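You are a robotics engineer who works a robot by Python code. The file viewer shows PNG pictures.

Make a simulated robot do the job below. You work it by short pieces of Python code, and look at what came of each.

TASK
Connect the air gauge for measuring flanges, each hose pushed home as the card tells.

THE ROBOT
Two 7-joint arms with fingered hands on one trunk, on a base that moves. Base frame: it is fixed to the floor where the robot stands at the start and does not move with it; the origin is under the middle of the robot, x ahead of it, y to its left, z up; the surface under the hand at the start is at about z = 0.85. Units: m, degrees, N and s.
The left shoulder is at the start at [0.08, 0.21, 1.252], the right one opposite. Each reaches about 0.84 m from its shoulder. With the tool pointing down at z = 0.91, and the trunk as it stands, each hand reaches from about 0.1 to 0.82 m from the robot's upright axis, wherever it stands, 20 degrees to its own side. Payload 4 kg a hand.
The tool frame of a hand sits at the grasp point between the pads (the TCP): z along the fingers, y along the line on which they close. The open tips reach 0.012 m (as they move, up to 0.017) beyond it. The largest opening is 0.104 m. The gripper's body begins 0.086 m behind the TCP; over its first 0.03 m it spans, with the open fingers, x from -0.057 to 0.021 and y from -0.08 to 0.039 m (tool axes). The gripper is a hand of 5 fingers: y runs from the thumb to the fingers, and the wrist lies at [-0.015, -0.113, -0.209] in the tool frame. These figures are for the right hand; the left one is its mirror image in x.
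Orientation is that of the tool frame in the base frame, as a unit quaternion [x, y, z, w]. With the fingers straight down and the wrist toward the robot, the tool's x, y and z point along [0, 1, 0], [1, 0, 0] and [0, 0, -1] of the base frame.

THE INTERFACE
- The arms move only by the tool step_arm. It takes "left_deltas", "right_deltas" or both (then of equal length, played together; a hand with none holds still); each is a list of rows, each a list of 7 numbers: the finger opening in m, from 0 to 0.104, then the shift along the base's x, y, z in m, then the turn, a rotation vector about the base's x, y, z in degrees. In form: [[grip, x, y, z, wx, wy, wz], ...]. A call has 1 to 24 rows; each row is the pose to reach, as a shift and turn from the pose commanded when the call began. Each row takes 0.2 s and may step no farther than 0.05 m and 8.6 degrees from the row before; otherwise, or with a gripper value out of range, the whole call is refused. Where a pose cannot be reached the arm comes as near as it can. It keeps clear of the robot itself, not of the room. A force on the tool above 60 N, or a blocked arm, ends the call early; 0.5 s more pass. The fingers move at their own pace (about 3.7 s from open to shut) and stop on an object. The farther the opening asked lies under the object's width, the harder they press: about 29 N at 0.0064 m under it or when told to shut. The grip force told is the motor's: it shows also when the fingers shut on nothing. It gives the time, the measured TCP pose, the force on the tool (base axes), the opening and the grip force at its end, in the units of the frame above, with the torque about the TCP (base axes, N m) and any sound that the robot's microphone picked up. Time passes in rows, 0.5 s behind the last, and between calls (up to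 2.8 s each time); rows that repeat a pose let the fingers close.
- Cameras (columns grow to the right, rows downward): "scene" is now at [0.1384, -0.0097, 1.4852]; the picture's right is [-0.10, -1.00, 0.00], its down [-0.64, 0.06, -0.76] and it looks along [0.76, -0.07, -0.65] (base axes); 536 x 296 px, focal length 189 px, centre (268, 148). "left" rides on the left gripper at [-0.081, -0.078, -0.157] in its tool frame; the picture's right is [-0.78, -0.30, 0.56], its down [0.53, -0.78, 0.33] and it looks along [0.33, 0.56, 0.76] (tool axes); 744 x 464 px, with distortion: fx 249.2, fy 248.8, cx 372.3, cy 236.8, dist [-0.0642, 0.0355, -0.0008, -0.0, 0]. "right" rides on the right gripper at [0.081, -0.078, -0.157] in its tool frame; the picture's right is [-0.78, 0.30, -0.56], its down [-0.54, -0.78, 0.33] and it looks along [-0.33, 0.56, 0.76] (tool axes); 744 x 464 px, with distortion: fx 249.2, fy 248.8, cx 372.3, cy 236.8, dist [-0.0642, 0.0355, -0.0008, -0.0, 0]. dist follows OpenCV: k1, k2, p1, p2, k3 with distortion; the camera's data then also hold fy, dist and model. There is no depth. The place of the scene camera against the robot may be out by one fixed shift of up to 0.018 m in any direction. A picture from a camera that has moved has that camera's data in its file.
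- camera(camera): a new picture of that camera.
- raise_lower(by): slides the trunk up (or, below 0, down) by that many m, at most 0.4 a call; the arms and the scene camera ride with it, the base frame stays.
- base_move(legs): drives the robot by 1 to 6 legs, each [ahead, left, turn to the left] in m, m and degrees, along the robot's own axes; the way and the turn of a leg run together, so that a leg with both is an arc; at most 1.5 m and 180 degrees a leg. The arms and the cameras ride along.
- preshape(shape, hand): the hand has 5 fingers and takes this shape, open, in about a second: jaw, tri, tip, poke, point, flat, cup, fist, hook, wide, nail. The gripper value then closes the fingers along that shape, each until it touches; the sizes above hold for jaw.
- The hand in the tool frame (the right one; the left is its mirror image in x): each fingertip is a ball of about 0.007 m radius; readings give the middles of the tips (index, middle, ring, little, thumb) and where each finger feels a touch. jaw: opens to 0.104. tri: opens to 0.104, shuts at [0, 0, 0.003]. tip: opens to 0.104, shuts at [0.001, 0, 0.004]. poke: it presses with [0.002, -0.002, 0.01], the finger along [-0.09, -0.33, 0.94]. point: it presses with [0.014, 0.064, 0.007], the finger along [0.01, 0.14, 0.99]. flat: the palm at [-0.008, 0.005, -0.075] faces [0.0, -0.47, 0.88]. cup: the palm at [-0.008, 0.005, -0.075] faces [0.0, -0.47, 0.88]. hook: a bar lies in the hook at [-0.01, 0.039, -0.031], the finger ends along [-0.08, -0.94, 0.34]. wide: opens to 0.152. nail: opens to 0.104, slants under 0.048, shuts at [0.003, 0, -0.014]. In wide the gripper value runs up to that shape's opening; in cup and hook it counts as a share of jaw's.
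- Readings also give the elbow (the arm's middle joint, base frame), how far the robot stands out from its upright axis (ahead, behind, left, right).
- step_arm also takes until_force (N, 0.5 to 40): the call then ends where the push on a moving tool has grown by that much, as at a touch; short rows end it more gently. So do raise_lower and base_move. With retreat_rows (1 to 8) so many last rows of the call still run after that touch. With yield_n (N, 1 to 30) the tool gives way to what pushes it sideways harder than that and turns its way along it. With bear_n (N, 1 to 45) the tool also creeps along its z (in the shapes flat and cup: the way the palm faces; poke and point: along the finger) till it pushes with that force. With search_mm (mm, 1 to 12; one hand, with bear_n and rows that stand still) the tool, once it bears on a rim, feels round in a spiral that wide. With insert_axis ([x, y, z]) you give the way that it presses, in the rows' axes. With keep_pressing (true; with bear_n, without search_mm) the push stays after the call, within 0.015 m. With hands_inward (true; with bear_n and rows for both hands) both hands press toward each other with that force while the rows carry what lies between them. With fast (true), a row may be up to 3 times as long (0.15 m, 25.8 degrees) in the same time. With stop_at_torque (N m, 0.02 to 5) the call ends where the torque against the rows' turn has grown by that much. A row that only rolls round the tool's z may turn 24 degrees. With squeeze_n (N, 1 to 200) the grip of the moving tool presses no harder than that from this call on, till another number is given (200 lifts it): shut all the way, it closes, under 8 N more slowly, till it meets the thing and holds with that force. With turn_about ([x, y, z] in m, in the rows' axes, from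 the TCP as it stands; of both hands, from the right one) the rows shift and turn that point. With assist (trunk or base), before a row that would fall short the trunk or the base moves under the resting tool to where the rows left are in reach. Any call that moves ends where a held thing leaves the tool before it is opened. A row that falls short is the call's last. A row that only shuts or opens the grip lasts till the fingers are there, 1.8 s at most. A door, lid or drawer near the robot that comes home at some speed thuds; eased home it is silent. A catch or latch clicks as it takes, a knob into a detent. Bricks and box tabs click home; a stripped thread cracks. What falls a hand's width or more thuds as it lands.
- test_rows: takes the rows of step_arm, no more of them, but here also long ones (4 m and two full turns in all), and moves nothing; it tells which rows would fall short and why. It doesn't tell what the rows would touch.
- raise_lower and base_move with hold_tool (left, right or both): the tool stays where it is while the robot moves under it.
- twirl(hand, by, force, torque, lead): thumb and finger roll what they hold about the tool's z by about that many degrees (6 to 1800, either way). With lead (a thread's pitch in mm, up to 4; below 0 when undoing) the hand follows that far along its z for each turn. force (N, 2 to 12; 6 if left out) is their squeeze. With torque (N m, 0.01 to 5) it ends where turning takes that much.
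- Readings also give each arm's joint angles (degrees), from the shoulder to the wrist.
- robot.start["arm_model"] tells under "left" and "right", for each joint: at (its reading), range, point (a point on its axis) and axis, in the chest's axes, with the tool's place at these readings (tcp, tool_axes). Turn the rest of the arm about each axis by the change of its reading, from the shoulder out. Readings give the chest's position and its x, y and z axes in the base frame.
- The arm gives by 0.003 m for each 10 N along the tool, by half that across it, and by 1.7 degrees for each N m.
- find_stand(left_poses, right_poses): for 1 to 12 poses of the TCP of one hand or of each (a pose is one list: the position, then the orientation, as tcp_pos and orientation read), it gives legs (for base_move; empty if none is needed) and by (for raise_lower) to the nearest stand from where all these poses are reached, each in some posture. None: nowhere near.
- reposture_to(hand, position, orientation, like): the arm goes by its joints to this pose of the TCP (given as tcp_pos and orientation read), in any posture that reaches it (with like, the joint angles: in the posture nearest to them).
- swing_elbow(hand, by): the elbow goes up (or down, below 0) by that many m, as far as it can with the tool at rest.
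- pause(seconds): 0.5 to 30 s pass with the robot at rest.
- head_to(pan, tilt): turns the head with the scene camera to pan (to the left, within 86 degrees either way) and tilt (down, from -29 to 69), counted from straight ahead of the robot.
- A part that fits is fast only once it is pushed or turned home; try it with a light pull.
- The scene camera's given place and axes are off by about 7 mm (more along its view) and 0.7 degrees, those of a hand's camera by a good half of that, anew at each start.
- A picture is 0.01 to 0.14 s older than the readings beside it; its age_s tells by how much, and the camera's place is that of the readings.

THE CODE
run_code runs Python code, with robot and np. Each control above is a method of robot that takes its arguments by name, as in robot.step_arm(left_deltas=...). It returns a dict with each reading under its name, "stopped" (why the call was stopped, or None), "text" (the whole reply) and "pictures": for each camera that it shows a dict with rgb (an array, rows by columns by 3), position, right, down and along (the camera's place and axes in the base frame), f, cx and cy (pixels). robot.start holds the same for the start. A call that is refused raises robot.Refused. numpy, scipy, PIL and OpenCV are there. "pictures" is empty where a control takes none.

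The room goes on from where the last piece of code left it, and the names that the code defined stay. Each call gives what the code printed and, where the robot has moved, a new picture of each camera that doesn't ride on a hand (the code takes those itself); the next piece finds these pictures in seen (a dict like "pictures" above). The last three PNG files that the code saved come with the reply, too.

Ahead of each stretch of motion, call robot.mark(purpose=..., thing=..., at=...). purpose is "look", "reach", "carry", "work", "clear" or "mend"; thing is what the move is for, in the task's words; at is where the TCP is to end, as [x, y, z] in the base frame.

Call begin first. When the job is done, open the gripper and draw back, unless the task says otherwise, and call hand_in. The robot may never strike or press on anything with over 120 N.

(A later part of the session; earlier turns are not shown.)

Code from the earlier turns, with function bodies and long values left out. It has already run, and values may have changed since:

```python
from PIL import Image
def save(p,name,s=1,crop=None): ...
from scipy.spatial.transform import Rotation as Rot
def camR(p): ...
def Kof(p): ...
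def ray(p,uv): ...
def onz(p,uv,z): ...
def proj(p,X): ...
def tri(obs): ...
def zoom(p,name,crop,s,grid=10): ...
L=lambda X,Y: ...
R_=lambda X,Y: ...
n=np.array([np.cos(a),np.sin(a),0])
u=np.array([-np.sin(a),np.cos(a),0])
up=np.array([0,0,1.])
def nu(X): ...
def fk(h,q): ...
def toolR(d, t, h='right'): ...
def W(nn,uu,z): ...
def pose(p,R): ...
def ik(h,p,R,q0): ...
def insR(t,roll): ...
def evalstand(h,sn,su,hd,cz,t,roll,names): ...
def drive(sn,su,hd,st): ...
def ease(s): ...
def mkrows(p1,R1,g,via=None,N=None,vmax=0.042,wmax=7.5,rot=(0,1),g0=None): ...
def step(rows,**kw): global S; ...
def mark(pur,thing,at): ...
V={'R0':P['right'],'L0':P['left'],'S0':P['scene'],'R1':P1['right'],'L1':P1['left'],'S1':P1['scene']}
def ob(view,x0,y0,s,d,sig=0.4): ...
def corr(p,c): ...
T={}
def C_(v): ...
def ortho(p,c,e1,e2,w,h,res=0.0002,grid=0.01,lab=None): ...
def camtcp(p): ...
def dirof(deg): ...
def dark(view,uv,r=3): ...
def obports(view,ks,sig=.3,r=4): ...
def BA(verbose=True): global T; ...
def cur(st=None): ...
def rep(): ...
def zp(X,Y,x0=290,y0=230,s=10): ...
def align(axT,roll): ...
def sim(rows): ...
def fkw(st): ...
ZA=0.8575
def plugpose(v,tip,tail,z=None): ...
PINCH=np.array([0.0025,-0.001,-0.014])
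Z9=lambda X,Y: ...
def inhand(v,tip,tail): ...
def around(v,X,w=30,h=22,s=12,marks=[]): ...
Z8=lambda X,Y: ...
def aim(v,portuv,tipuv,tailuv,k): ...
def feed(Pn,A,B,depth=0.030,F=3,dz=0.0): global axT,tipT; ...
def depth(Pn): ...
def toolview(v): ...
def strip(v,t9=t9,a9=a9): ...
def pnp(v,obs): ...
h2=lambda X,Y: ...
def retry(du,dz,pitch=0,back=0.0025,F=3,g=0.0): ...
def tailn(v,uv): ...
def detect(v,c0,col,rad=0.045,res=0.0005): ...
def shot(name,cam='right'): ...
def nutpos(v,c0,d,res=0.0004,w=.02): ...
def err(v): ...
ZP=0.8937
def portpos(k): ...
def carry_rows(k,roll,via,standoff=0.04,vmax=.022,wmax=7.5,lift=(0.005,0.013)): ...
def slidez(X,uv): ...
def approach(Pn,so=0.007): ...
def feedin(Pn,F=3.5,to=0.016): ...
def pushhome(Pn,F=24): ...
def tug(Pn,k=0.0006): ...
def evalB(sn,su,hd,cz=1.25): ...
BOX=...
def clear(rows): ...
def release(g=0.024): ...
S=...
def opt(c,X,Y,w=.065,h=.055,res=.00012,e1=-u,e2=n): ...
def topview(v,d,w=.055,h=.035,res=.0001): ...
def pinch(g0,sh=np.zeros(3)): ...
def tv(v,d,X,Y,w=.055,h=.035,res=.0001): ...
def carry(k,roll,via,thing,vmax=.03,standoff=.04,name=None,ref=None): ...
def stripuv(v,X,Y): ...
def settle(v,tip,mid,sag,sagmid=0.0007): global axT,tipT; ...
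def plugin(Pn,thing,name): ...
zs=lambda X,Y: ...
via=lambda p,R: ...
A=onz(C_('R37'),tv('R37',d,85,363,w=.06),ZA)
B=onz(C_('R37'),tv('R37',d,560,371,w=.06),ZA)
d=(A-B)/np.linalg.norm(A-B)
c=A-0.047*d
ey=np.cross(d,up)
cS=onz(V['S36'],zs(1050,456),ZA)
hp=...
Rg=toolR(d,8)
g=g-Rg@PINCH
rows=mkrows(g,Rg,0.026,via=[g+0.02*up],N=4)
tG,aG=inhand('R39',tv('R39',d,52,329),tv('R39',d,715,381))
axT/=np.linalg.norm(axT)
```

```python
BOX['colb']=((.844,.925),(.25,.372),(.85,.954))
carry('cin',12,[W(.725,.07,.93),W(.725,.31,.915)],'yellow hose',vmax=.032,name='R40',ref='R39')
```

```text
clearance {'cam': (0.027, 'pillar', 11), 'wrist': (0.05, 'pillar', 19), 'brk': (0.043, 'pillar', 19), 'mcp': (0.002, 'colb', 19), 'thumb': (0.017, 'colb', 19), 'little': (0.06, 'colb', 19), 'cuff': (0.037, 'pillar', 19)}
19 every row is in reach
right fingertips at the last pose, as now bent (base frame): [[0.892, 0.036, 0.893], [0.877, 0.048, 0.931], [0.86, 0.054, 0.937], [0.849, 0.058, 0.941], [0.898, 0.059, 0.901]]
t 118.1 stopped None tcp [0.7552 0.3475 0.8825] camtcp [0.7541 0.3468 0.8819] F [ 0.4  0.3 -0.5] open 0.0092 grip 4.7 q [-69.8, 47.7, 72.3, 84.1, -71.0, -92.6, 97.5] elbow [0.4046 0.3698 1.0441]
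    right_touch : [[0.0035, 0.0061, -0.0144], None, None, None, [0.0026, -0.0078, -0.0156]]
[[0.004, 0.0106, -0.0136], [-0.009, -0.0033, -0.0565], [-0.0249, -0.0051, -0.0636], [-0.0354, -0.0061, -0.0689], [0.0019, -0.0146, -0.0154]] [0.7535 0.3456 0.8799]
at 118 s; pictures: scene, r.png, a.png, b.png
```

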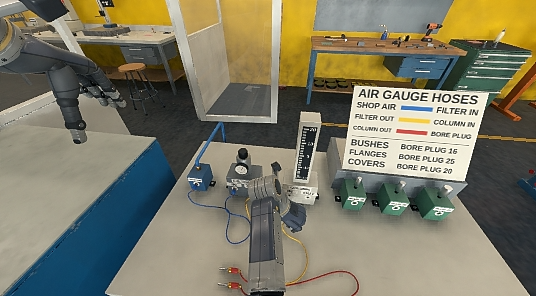

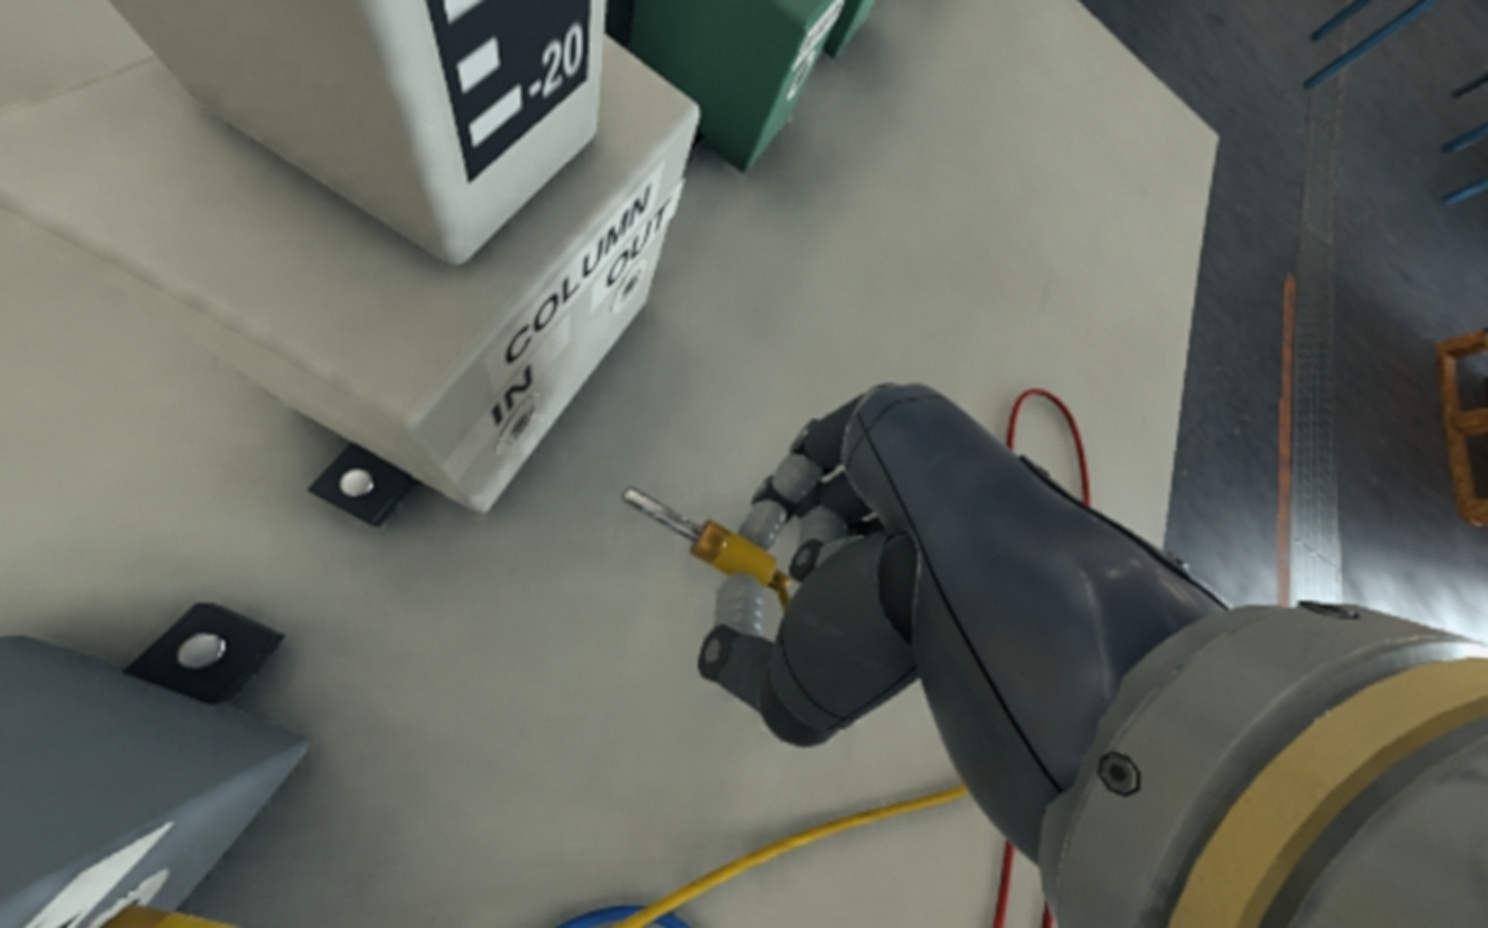

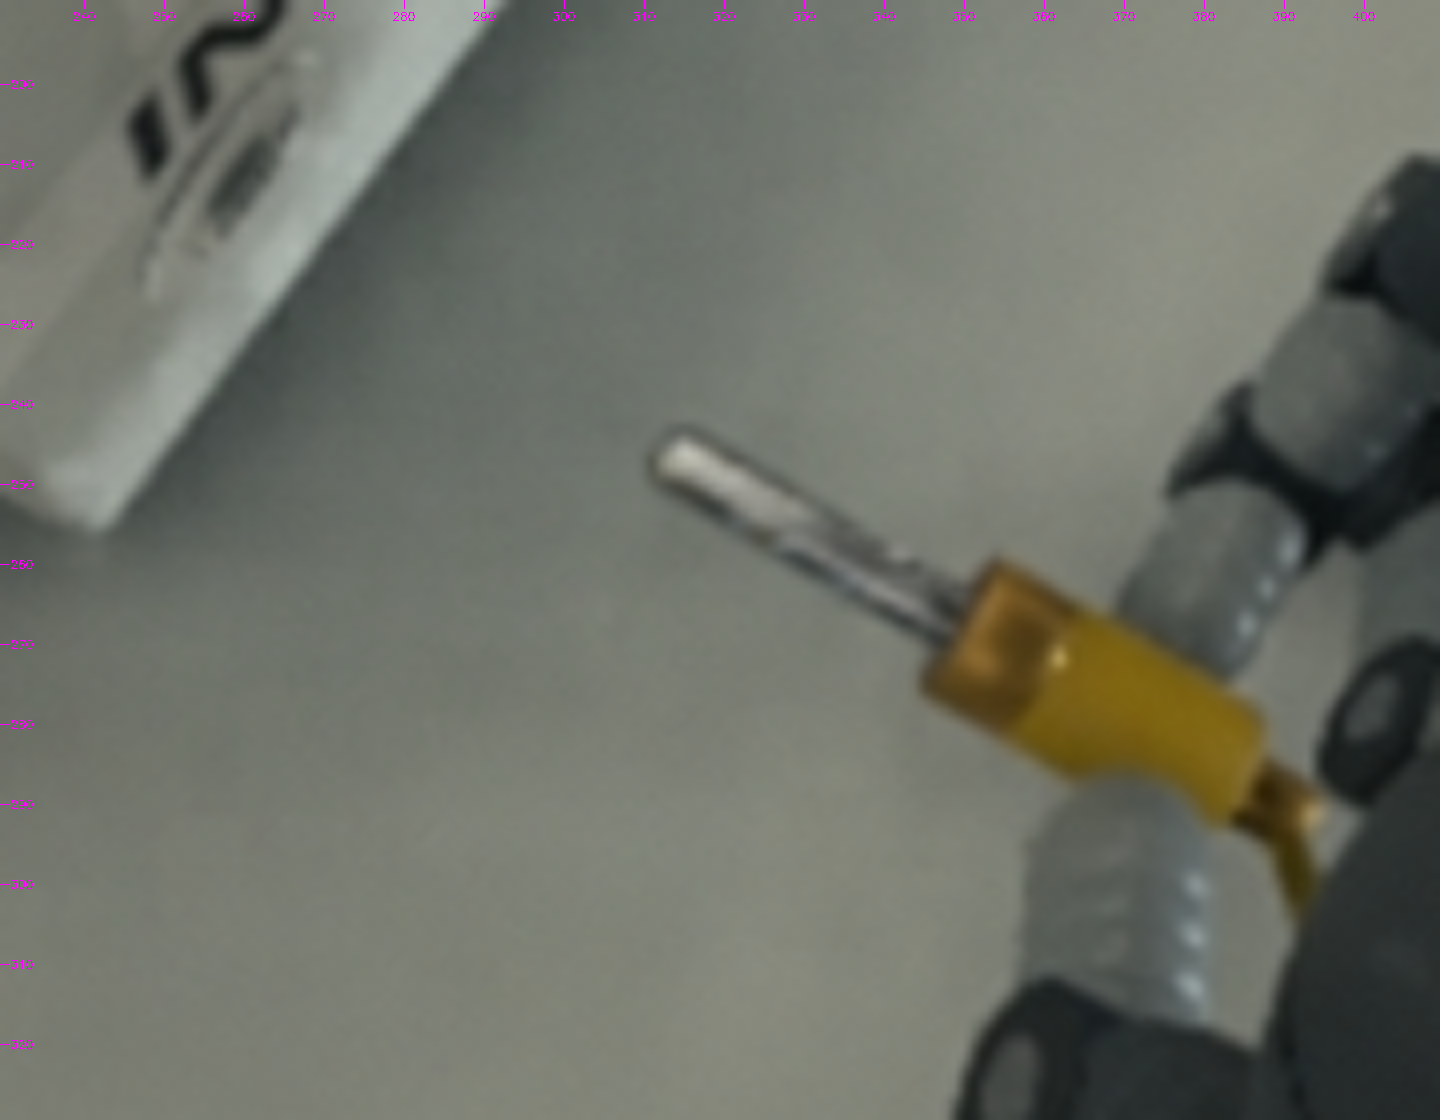

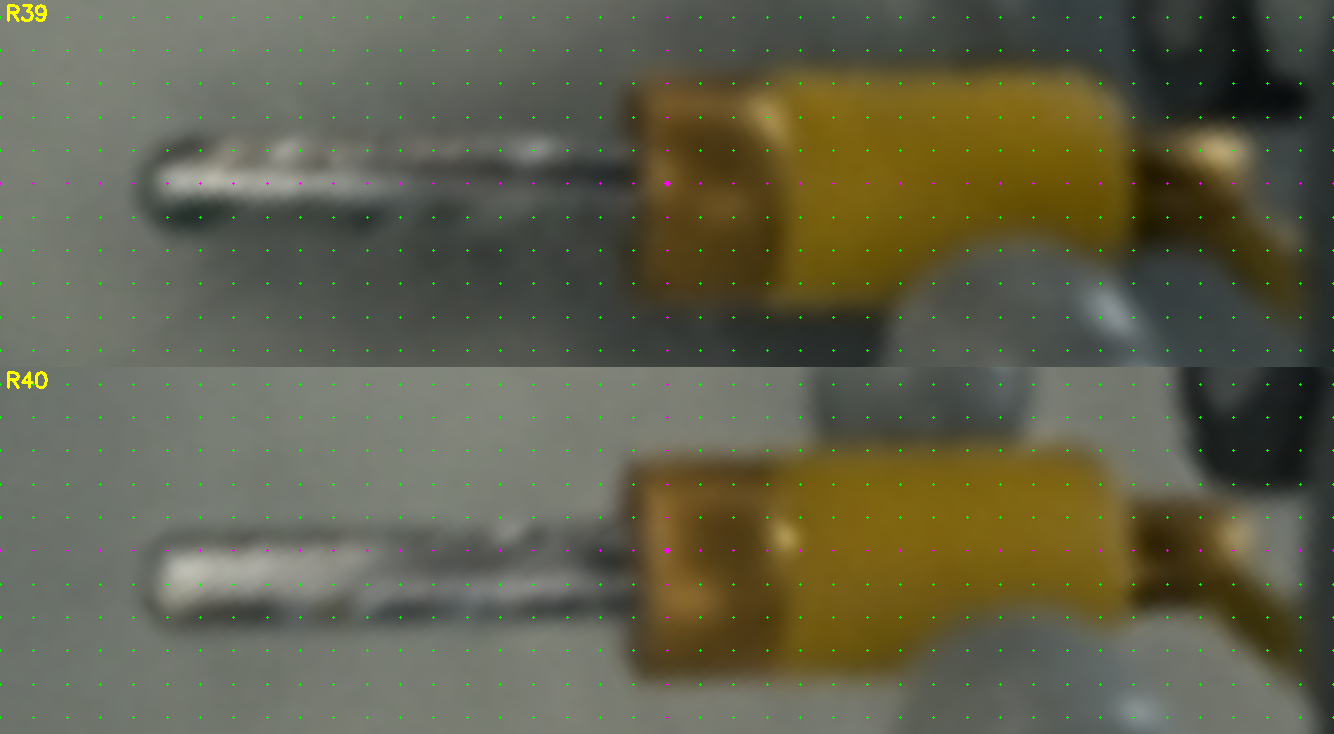

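```python
settle('R40',(140,581),(850,565),0.002)
axT=axT+np.array([0,-0.015,0.005]); axT/=np.linalg.norm(axT)
Pn=onz(C_('R40'),Z8(241,184),ZP); print(nu(Pn),nu(T['cin'])); depth(Pn)
q=pnp('R40',{'cin':Z8(241,184),'cout':h2(631,284),'boltCL':h2(356,483)})
if abs((Pn-T['cin'])@u)<.003: plugin(Pn,'yellow hose into COLUMN IN','R41')
```

```text
tip moved [-0.6 -1.1  2. ] axis [0.983 0.067 0.172] [0.987 0.076 0.14 ]
[0.8434 0.3458 0.8937] [0.8439 0.3447 0.8927]
tip rel. port (mm) [-39.6   0.9   2.1] tips [0.004, 0.0106, -0.0136] [0.0019, -0.0146, -0.0154]
res0 [[0.5, -1.2], [-0.4, 1.1], [0.8, 0.9]] res [[0.1, -1.2], [-0.1, 0.6], [-0.0, 0.7]] cam shift [ 0.0004 -0.001  -0.001 ] tip shift [ 0.0001 -0.0005 -0.0011]
t 119.4 stopped None tcp [0.787  0.3481 0.881 ] camtcp [0.7854 0.3472 0.8796] F [-0.3  0.2 -0.8] open 0.0092 grip 5.6 q [-63.5, 50.5, 70.9, 77.8, -72.9, -89.6, 99.1] elbow [0.4317 0.3786 1.0552]
    right_touch : [[0.0042, 0.0061, -0.0138], None, None, None, [0.0016, -0.0084, -0.0144]]
tip rel. port (mm) [-8.6  0.2  0.6] tips [0.004, 0.0106, -0.0136] [0.0019, -0.0146, -0.0154]
t 121.1 stopped stopped in row 6 (right hand): the force on the tool changed by as much as was asked; the commanded pose now lies on the row's line, as far along as the tool got tcp [0.8053 0.3467 0.879 ] camtcp [0.8056 0.3467 0.8774] F [-1.6  0.2  0.6] open 0.0094 grip 5.4 q [-59.3, 51.7, 69.4, 73.7, -73.2, -88.3, 99.4] elbow [0.4474 0.3804 1.0595]
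    right_touch : [[0.0036, 0.0059, -0.0138], None, None, None, [0.0018, -0.0079, -0.0161]]
    stopped in row 6 (right hand) : the force on the tool changed by as much as was asked; the commanded pose now lies on the row's line, as far along as the tool got
tip rel. port (mm) [11.6 -0.4 -1.6] tips [0.004, 0.0106, -0.0136] [0.0021, -0.0133, -0.016]
tip rel. port (mm) [11.6 -0.4 -1.6] tips [0.004, 0.0106, -0.0136] [0.0021, -0.0133, -0.016]
t 123.3 stopped None tcp [0.8244 0.3463 0.8796] camtcp [0.8247 0.3454 0.8773] F [-16.7  -0.8   4.2] open 0.0073 grip 28.4 q [-54.0, 53.8, 67.6, 67.8, -74.3, -87.4, 100.5] elbow [0.4715 0.3783 1.0702]
    right_touch : [[0.0039, 0.0058, -0.0131], None, None, None, [0.0011, -0.0081, -0.016]]
tip rel. port (mm) [30.8 -2.  -1.7] tips [0.0041, 0.0086, -0.0141] [0.0006, -0.0117, -0.0164]
at 123 s; pictures: scene, r.png, b.png, s.png
```

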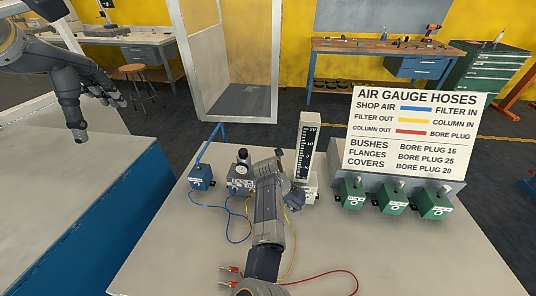

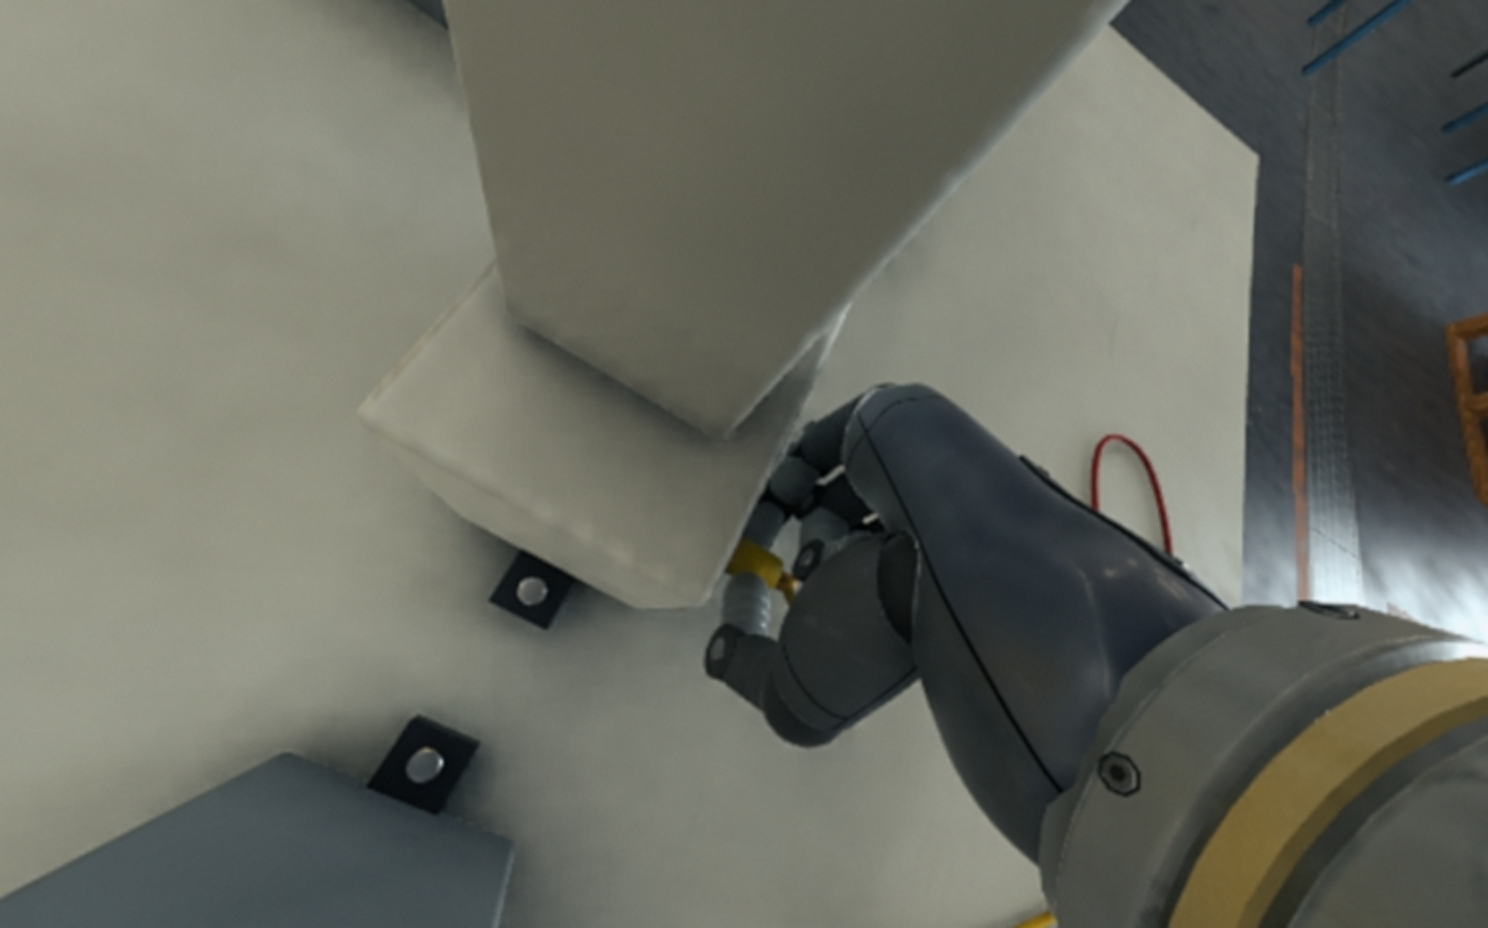

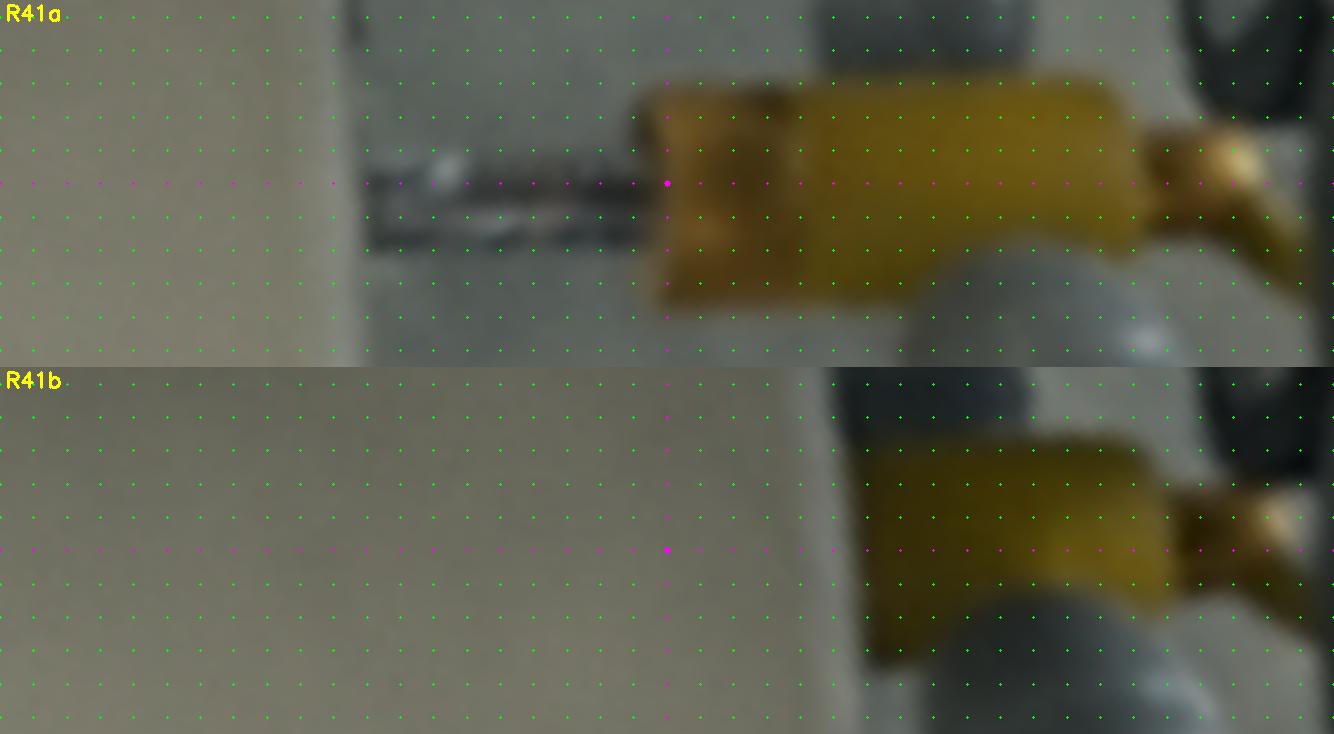

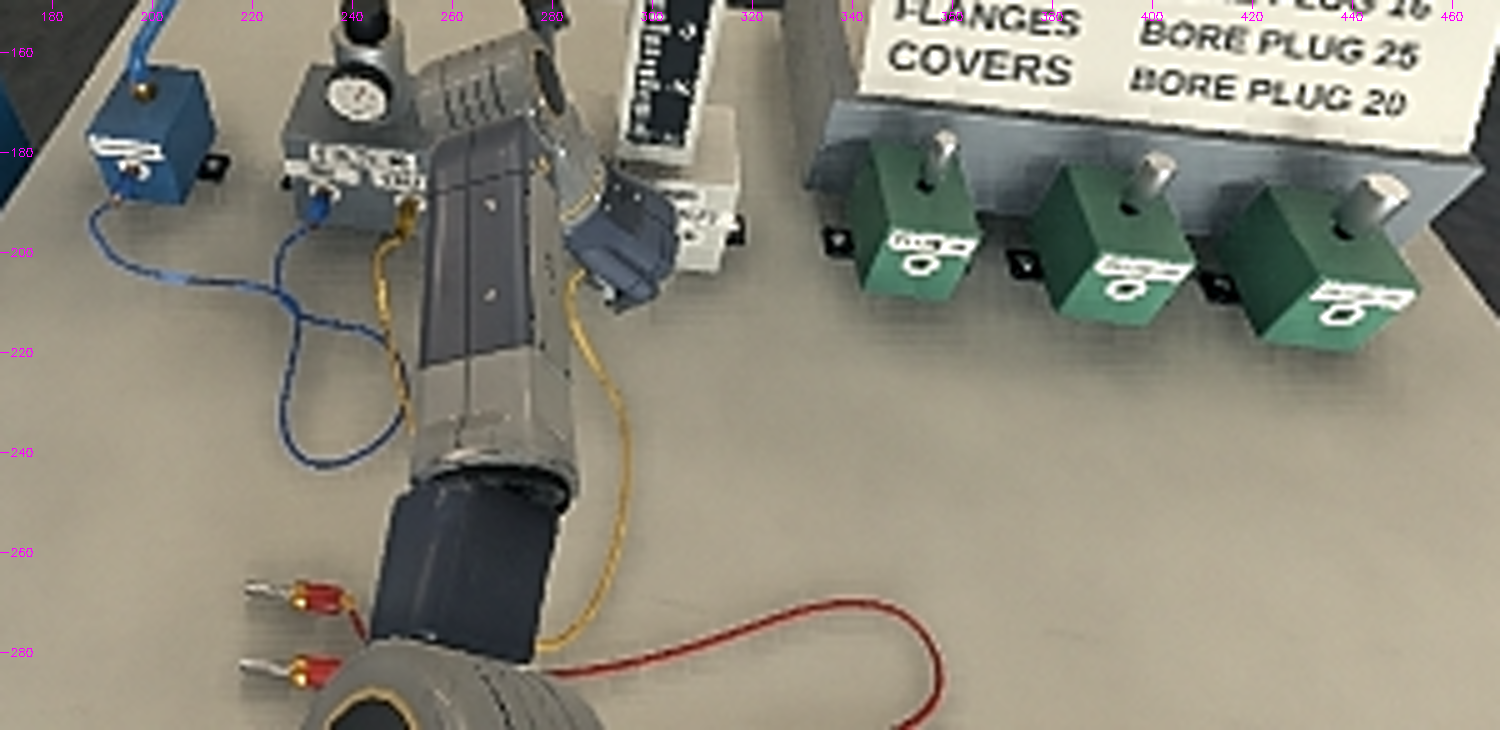

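```python
print(nu(onz(C_('R41b'),stripuv('R41b',1295,540),ZP)))
step([[0.0,*map(float,s*n+0.0018*up),0,0,0] for s in (0.001,0.003,0.005)],until_force=10); dp=depth(Pn); shot('R42b'); vs=['R41b','R42b']
if 'heard' in S: tug(Pn); shot('R42c'); vs.append('R42c')
Image.fromarray(np.vstack([strip(v,tG,aG) for v in vs])).save('b.png'); shot('L42','left'); zoom(V['L42'],'l.png',(420,130,744,430),4,20)
```

```text
[0.8055 0.3447 0.8937]
t 124.2 stopped None tcp [0.8275 0.3469 0.8796] camtcp [0.8265 0.3471 0.8794] F [-19.6  -2.5   1.7] open 0.007 grip 29.7 q [-53.3, 54.2, 67.3, 66.9, -74.5, -87.5, 100.7] elbow [0.4752 0.378  1.0705]
    right_touch : [[0.0041, 0.0062, -0.0138], None, None, None, [0.0013, -0.0082, -0.0159]]
    heard : snap
tip rel. port (mm) [32.6 -0.4  0.2] tips [0.0039, 0.0093, -0.0137] [0.0006, -0.0117, -0.0164]
t 125.1 stopped None tcp [0.8246 0.3467 0.8807] camtcp [0.8237 0.3471 0.8794] F [ 3.7 -1.1 -0.8] open 0.0064 grip 28.3 q [-55.3, 53.3, 67.6, 69.5, -73.9, -87.7, 100.2] elbow [0.468  0.3808 1.0659]
    right_touch : [[0.004, 0.0052, -0.0137], None, None, None, [0.0037, -0.0077, -0.016]]
tip rel. port (mm) [29.7 -0.1  0.5] tips [0.0035, 0.0094, -0.014] [0.0035, -0.0115, -0.0165]
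at 125 s; pictures: scene, b.png, l.png
```

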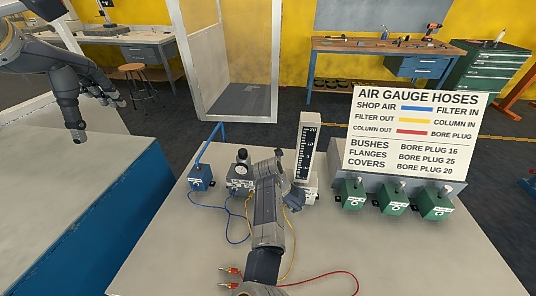

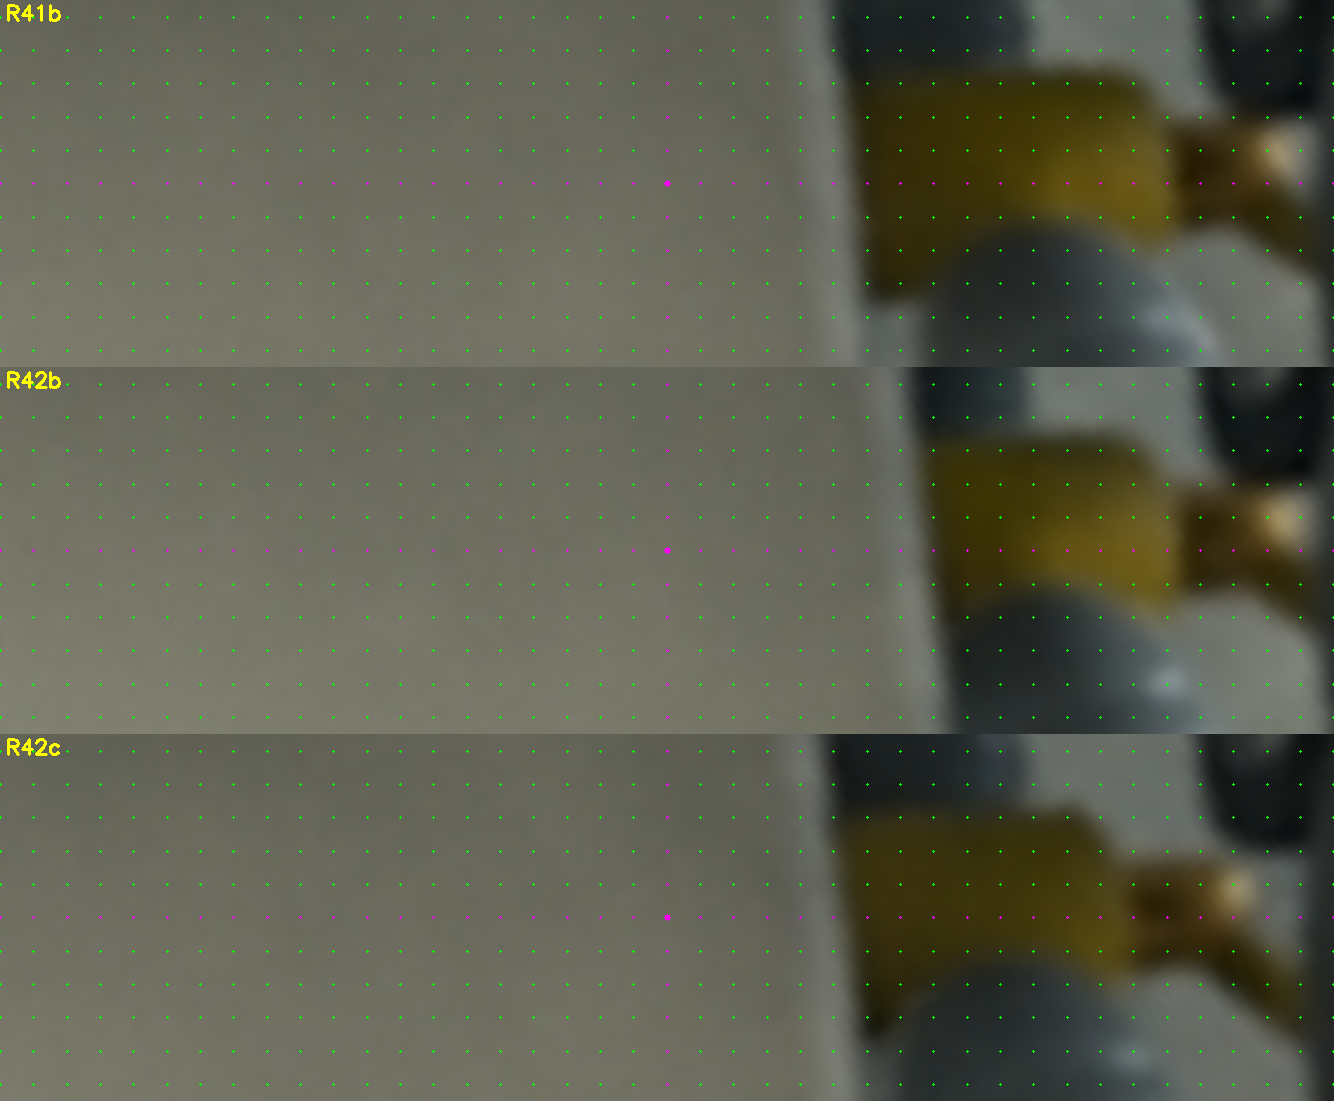

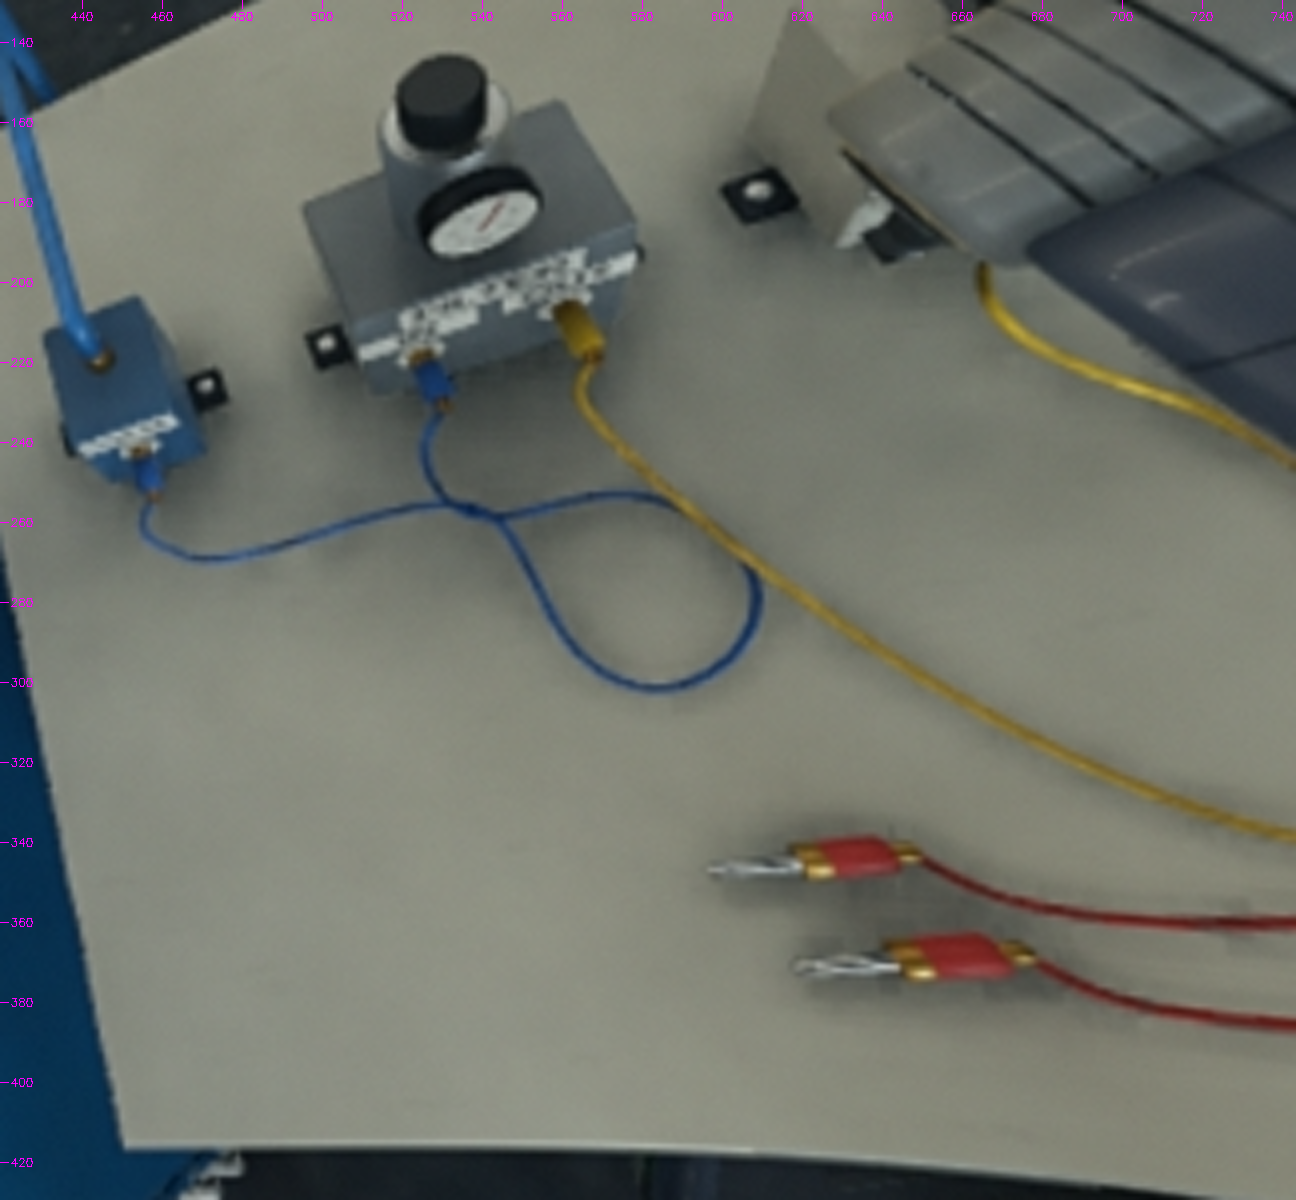

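```python
zl=lambda X,Y: zp(X,Y,420,130,4)
c,d=plugpose('L42',zl(791,967),zl(1033,953)); c1_,d1_=plugpose('L42',zl(706,871),zl(920,853))
p,R=cur(); Rg=toolR(d,7); g=c-0.004*d; g[2]=0.893; g=g-Rg@PINCH
via=lambda p,R:[p-0.065*R[:,2]-0.03*n,g+0.05*up+0.03*n-0.02*u]
rows=mkrows(g,Rg,0.0215,via=via(p,R),rot=(0.1,1),wmax=8.4)
c_=clear(rows); tr=robot.test_rows(right_deltas=(rows+[[0.026,*(np.array(rows[-1][1:4])-0.038*up-0.014*n),*rows[-1][4:]]])[-24:]); print(len(rows),tr['text'])
if c_>0 and tr['text'].startswith('every row'):
    mark('clear','yellow hose',p+0.03*up); release()
    mark('reach','red hose',g-0.036*up-0.012*n)
    p,R=cur(); step(mkrows(g,Rg,lambda t:0.026 if t<.4 else 0.0215,via=via(p,R),rot=(0.1,1),wmax=8.4))
    shot('R43'); save(V['R43'],'r.png',2); Image.fromarray(topview('R43',d,w=.06,h=.055)).save('b.png')
```

```text
plug len 0.0664 sleeve [0.5482 0.4729 0.8575] dir 93.4
plug len 0.0664 sleeve [0.5829 0.484  0.8575] dir 90.8
clearance {'cam': (0.03, 'pillar', 0), 'wrist': (0.057, 'pillar', 0), 'brk': (0.046, 'pillar', 0), 'mcp': (0.011, 'colb', 0), 'thumb': (0.022, 'colb', 0), 'little': (0.068, 'colb', 0), 'cuff': (0.044, 'pillar', 0)}
16 every row is in reach
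right fingertips at the last pose, as now bent (base frame): [[0.669, 0.262, 0.856], [0.654, 0.248, 0.899], [0.647, 0.232, 0.904], [0.643, 0.22, 0.907], [0.649, 0.267, 0.857]]
t 126.0 stopped None tcp [0.823  0.3485 0.879 ] camtcp [0.822  0.3477 0.8793] F [ 0.  -0.6 -0.3] open 0.0221 grip 0.1 q [-55.3, 53.3, 67.5, 69.3, -73.8, -87.9, 100.1] elbow [0.4636 0.3784 1.0647]
t 129.6 stopped None tcp [0.5494 0.4685 0.8799] camtcp [0.5476 0.4678 0.8789] F [ 0.2 -0.9 -0.1] open 0.0215 grip 0.1 q [-99.7, 4.8, 33.2, 108.7, -37.1, -94.8, 69.9] elbow [0.3847 0.1545 0.952 ]
at 130 s; pictures: scene, r.png, b.png
```

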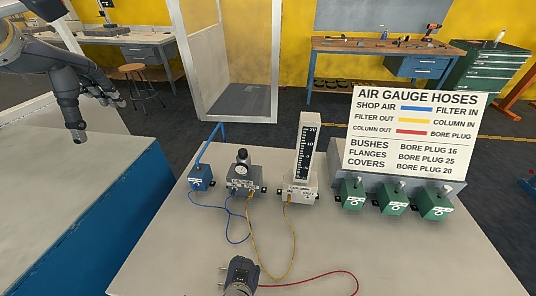

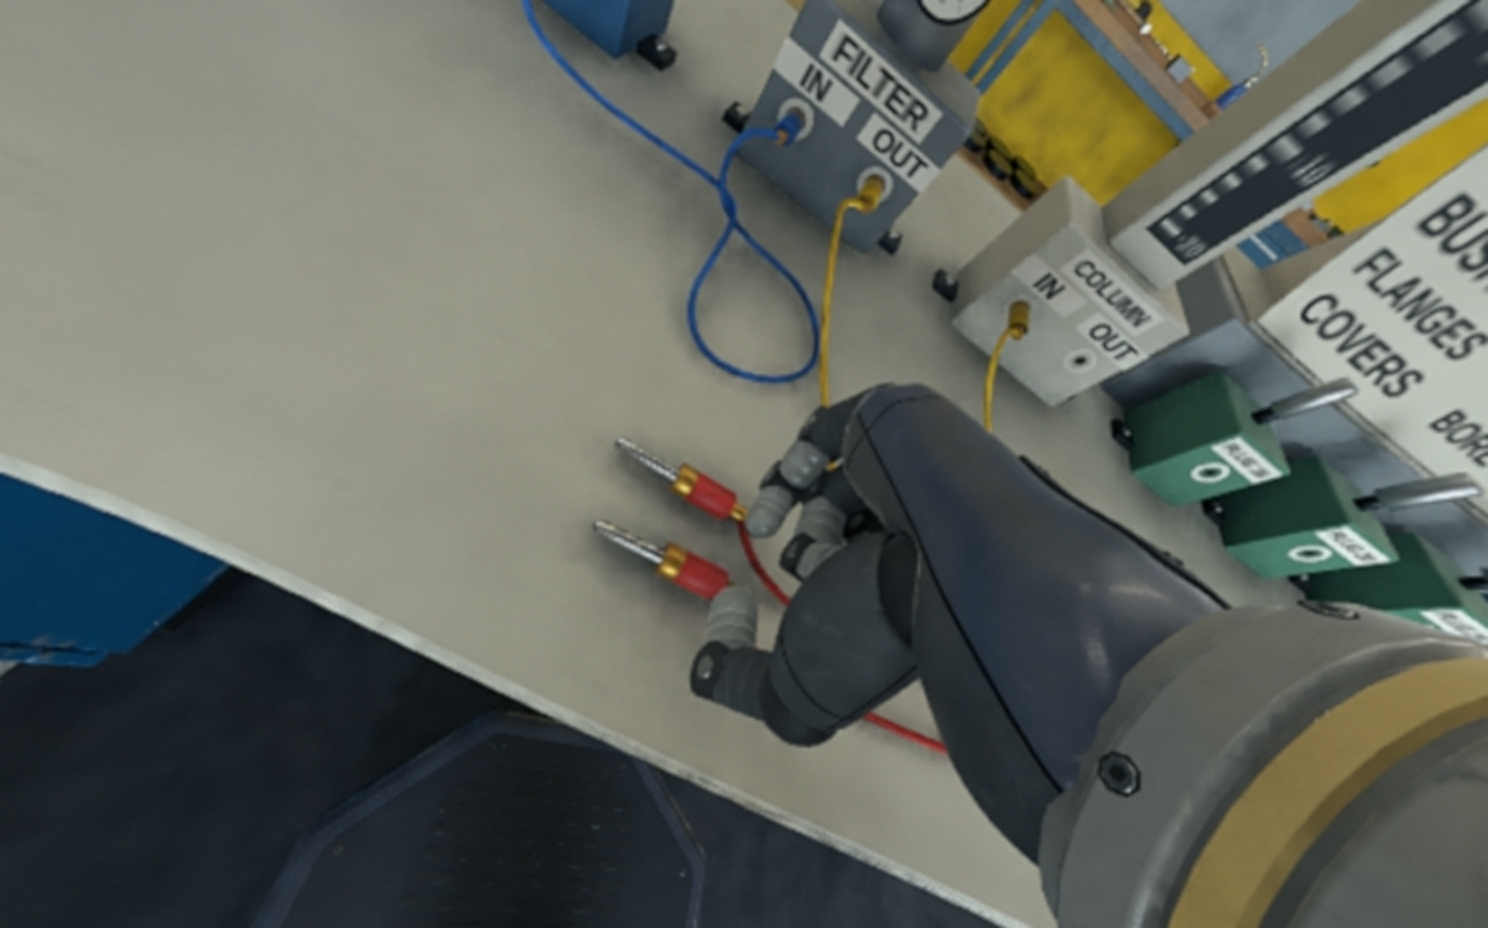

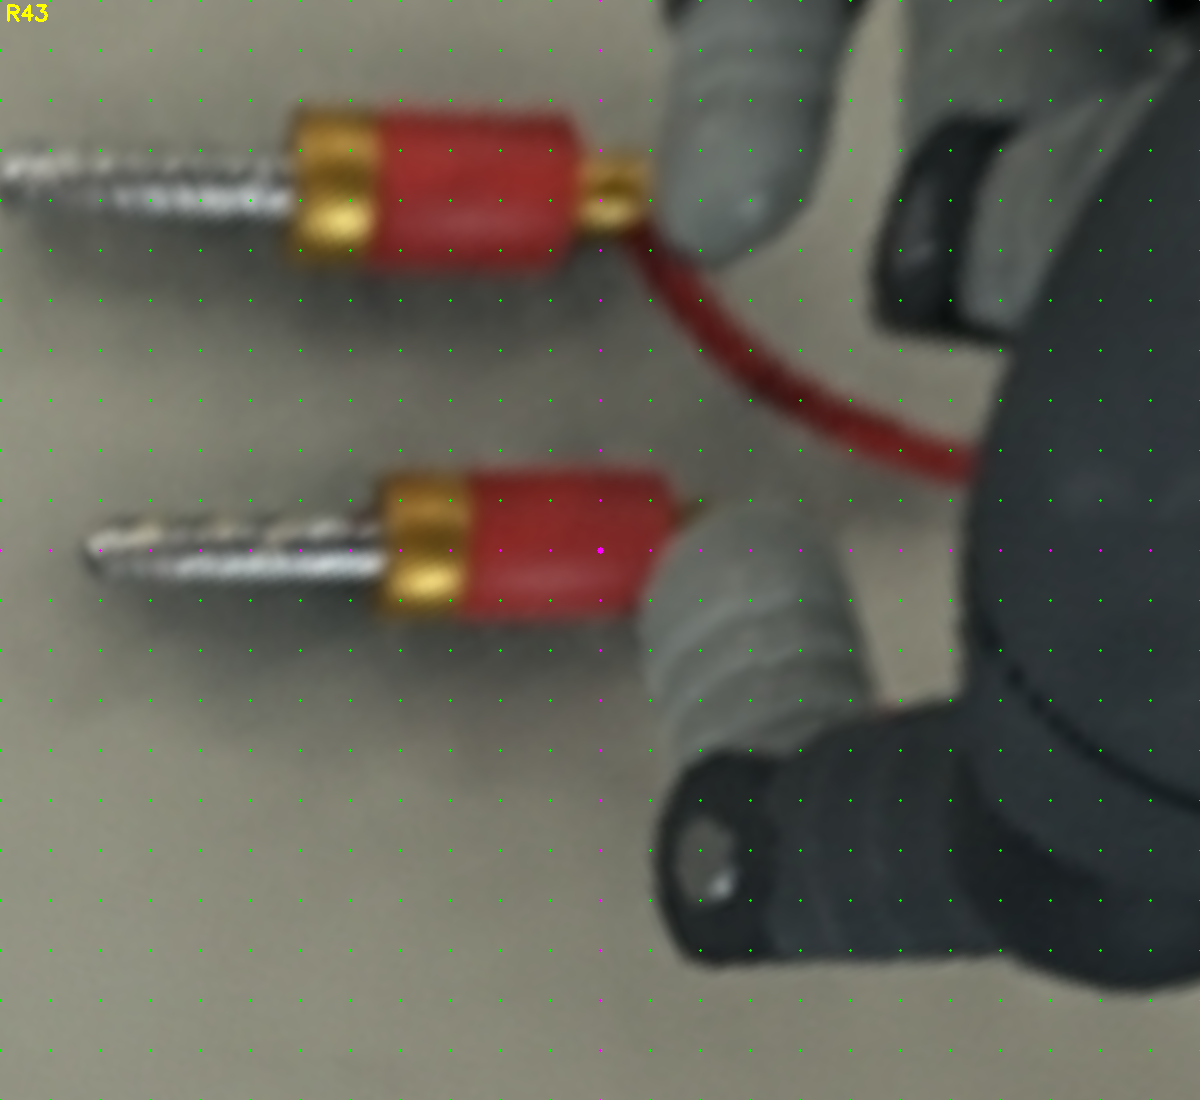

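```python
A=onz(C_('R43'),tv('R43',d,82,552,w=.06,h=.055),ZA); B=onz(C_('R43'),tv('R43',d,560,544,w=.06,h=.055),ZA); d=(A-B)/np.linalg.norm(A-B); c=A-0.047*d; ey=np.cross(d,up)
Rg=toolR(d,7); p,R=cur(); rv=Rot.from_matrix(Rg@R.T).as_rotvec(degrees=True)
rows=[]
for dx,z in [(0.5,.886),(1,.876),(2,.8685),(6,.8664),(9,.8649),(12,.8627),(14.5,.8603),(16,.8592)]:
    g=c-0.0012*d-dx*1e-3*ey; g[2]=z; g=g-Rg@PINCH; rows.append([0.0215,*map(float,g-p),*map(float,rv)])
mark('reach','red hose',g); step(rows)
shot('R44'); D=detect('R44',c-0.012*ey,'red',rad=.015); ims=[topview('R44',d)]
p,R=cur(); e=D[0]-(p+R@PINCH); print(e@d,e@ey,np.degrees(np.arcsin(D[1]@ey)))
if -0.001<e@d<0.0045 and abs(D[1]@ey)<.13 and 'right_touch' not in S:
    pinch(0.0215); shot('R45'); ims.append(topview('R45',d))
Image.fromarray(np.vstack(ims)).save('b.png')
```

```text
t 131.5 stopped None tcp [0.5351 0.4697 0.8456] camtcp [0.5336 0.4691 0.844 ] F [0.6 0.9 0.7] open 0.0216 grip 0.0 q [-101.4, 0.8, 30.6, 104.9, -35.5, -91.0, 77.6] elbow [0.3964 0.1366 0.9538]
R44 sleeve [0.5357 0.4721 0.8575] dir 94.5 areas 256 [127, 12]
0.0020953830390995254 0.003281703725548301 -0.18431220662274378
t 132.5 stopped None tcp [0.5357 0.4699 0.8418] camtcp [0.5337 0.4702 0.8418] F [ 0.7 -0.6  3. ] open 0.0218 grip 0.1 q [-101.4, 0.5, 30.5, 104.5, -35.4, -90.6, 78.1] elbow [0.3984 0.1331 0.9544]
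    left_mean force : [-0.17, 0.0, -0.16]
    right_mean force : [0.24, -0.1, 2.41]
    right_touch : [[0.0024, 0.0165, -0.0083], None, None, None, [-0.0018, -0.019, -0.0064]]
t 133.8 stopped None tcp [0.5352 0.4696 0.8417] camtcp [0.5328 0.4695 0.8416] F [-0.9  0.3  1.9] open 0.0112 grip 5.2 q [-101.3, 0.6, 30.5, 104.4, -35.4, -90.5, 78.0] elbow [0.3984 0.1331 0.9544]
    right_touch : [[0.0026, 0.008, -0.0138], None, None, None, [0.0035, -0.0079, -0.0154]]
[[0.0032, 0.0106, -0.015], [-0.0083, -0.0043, -0.0517], [-0.0252, -0.0069, -0.0591], [-0.0355, -0.0076, -0.0651], [0.0027, -0.0138, -0.0154]]
at 134 s; pictures: scene, b.png
```

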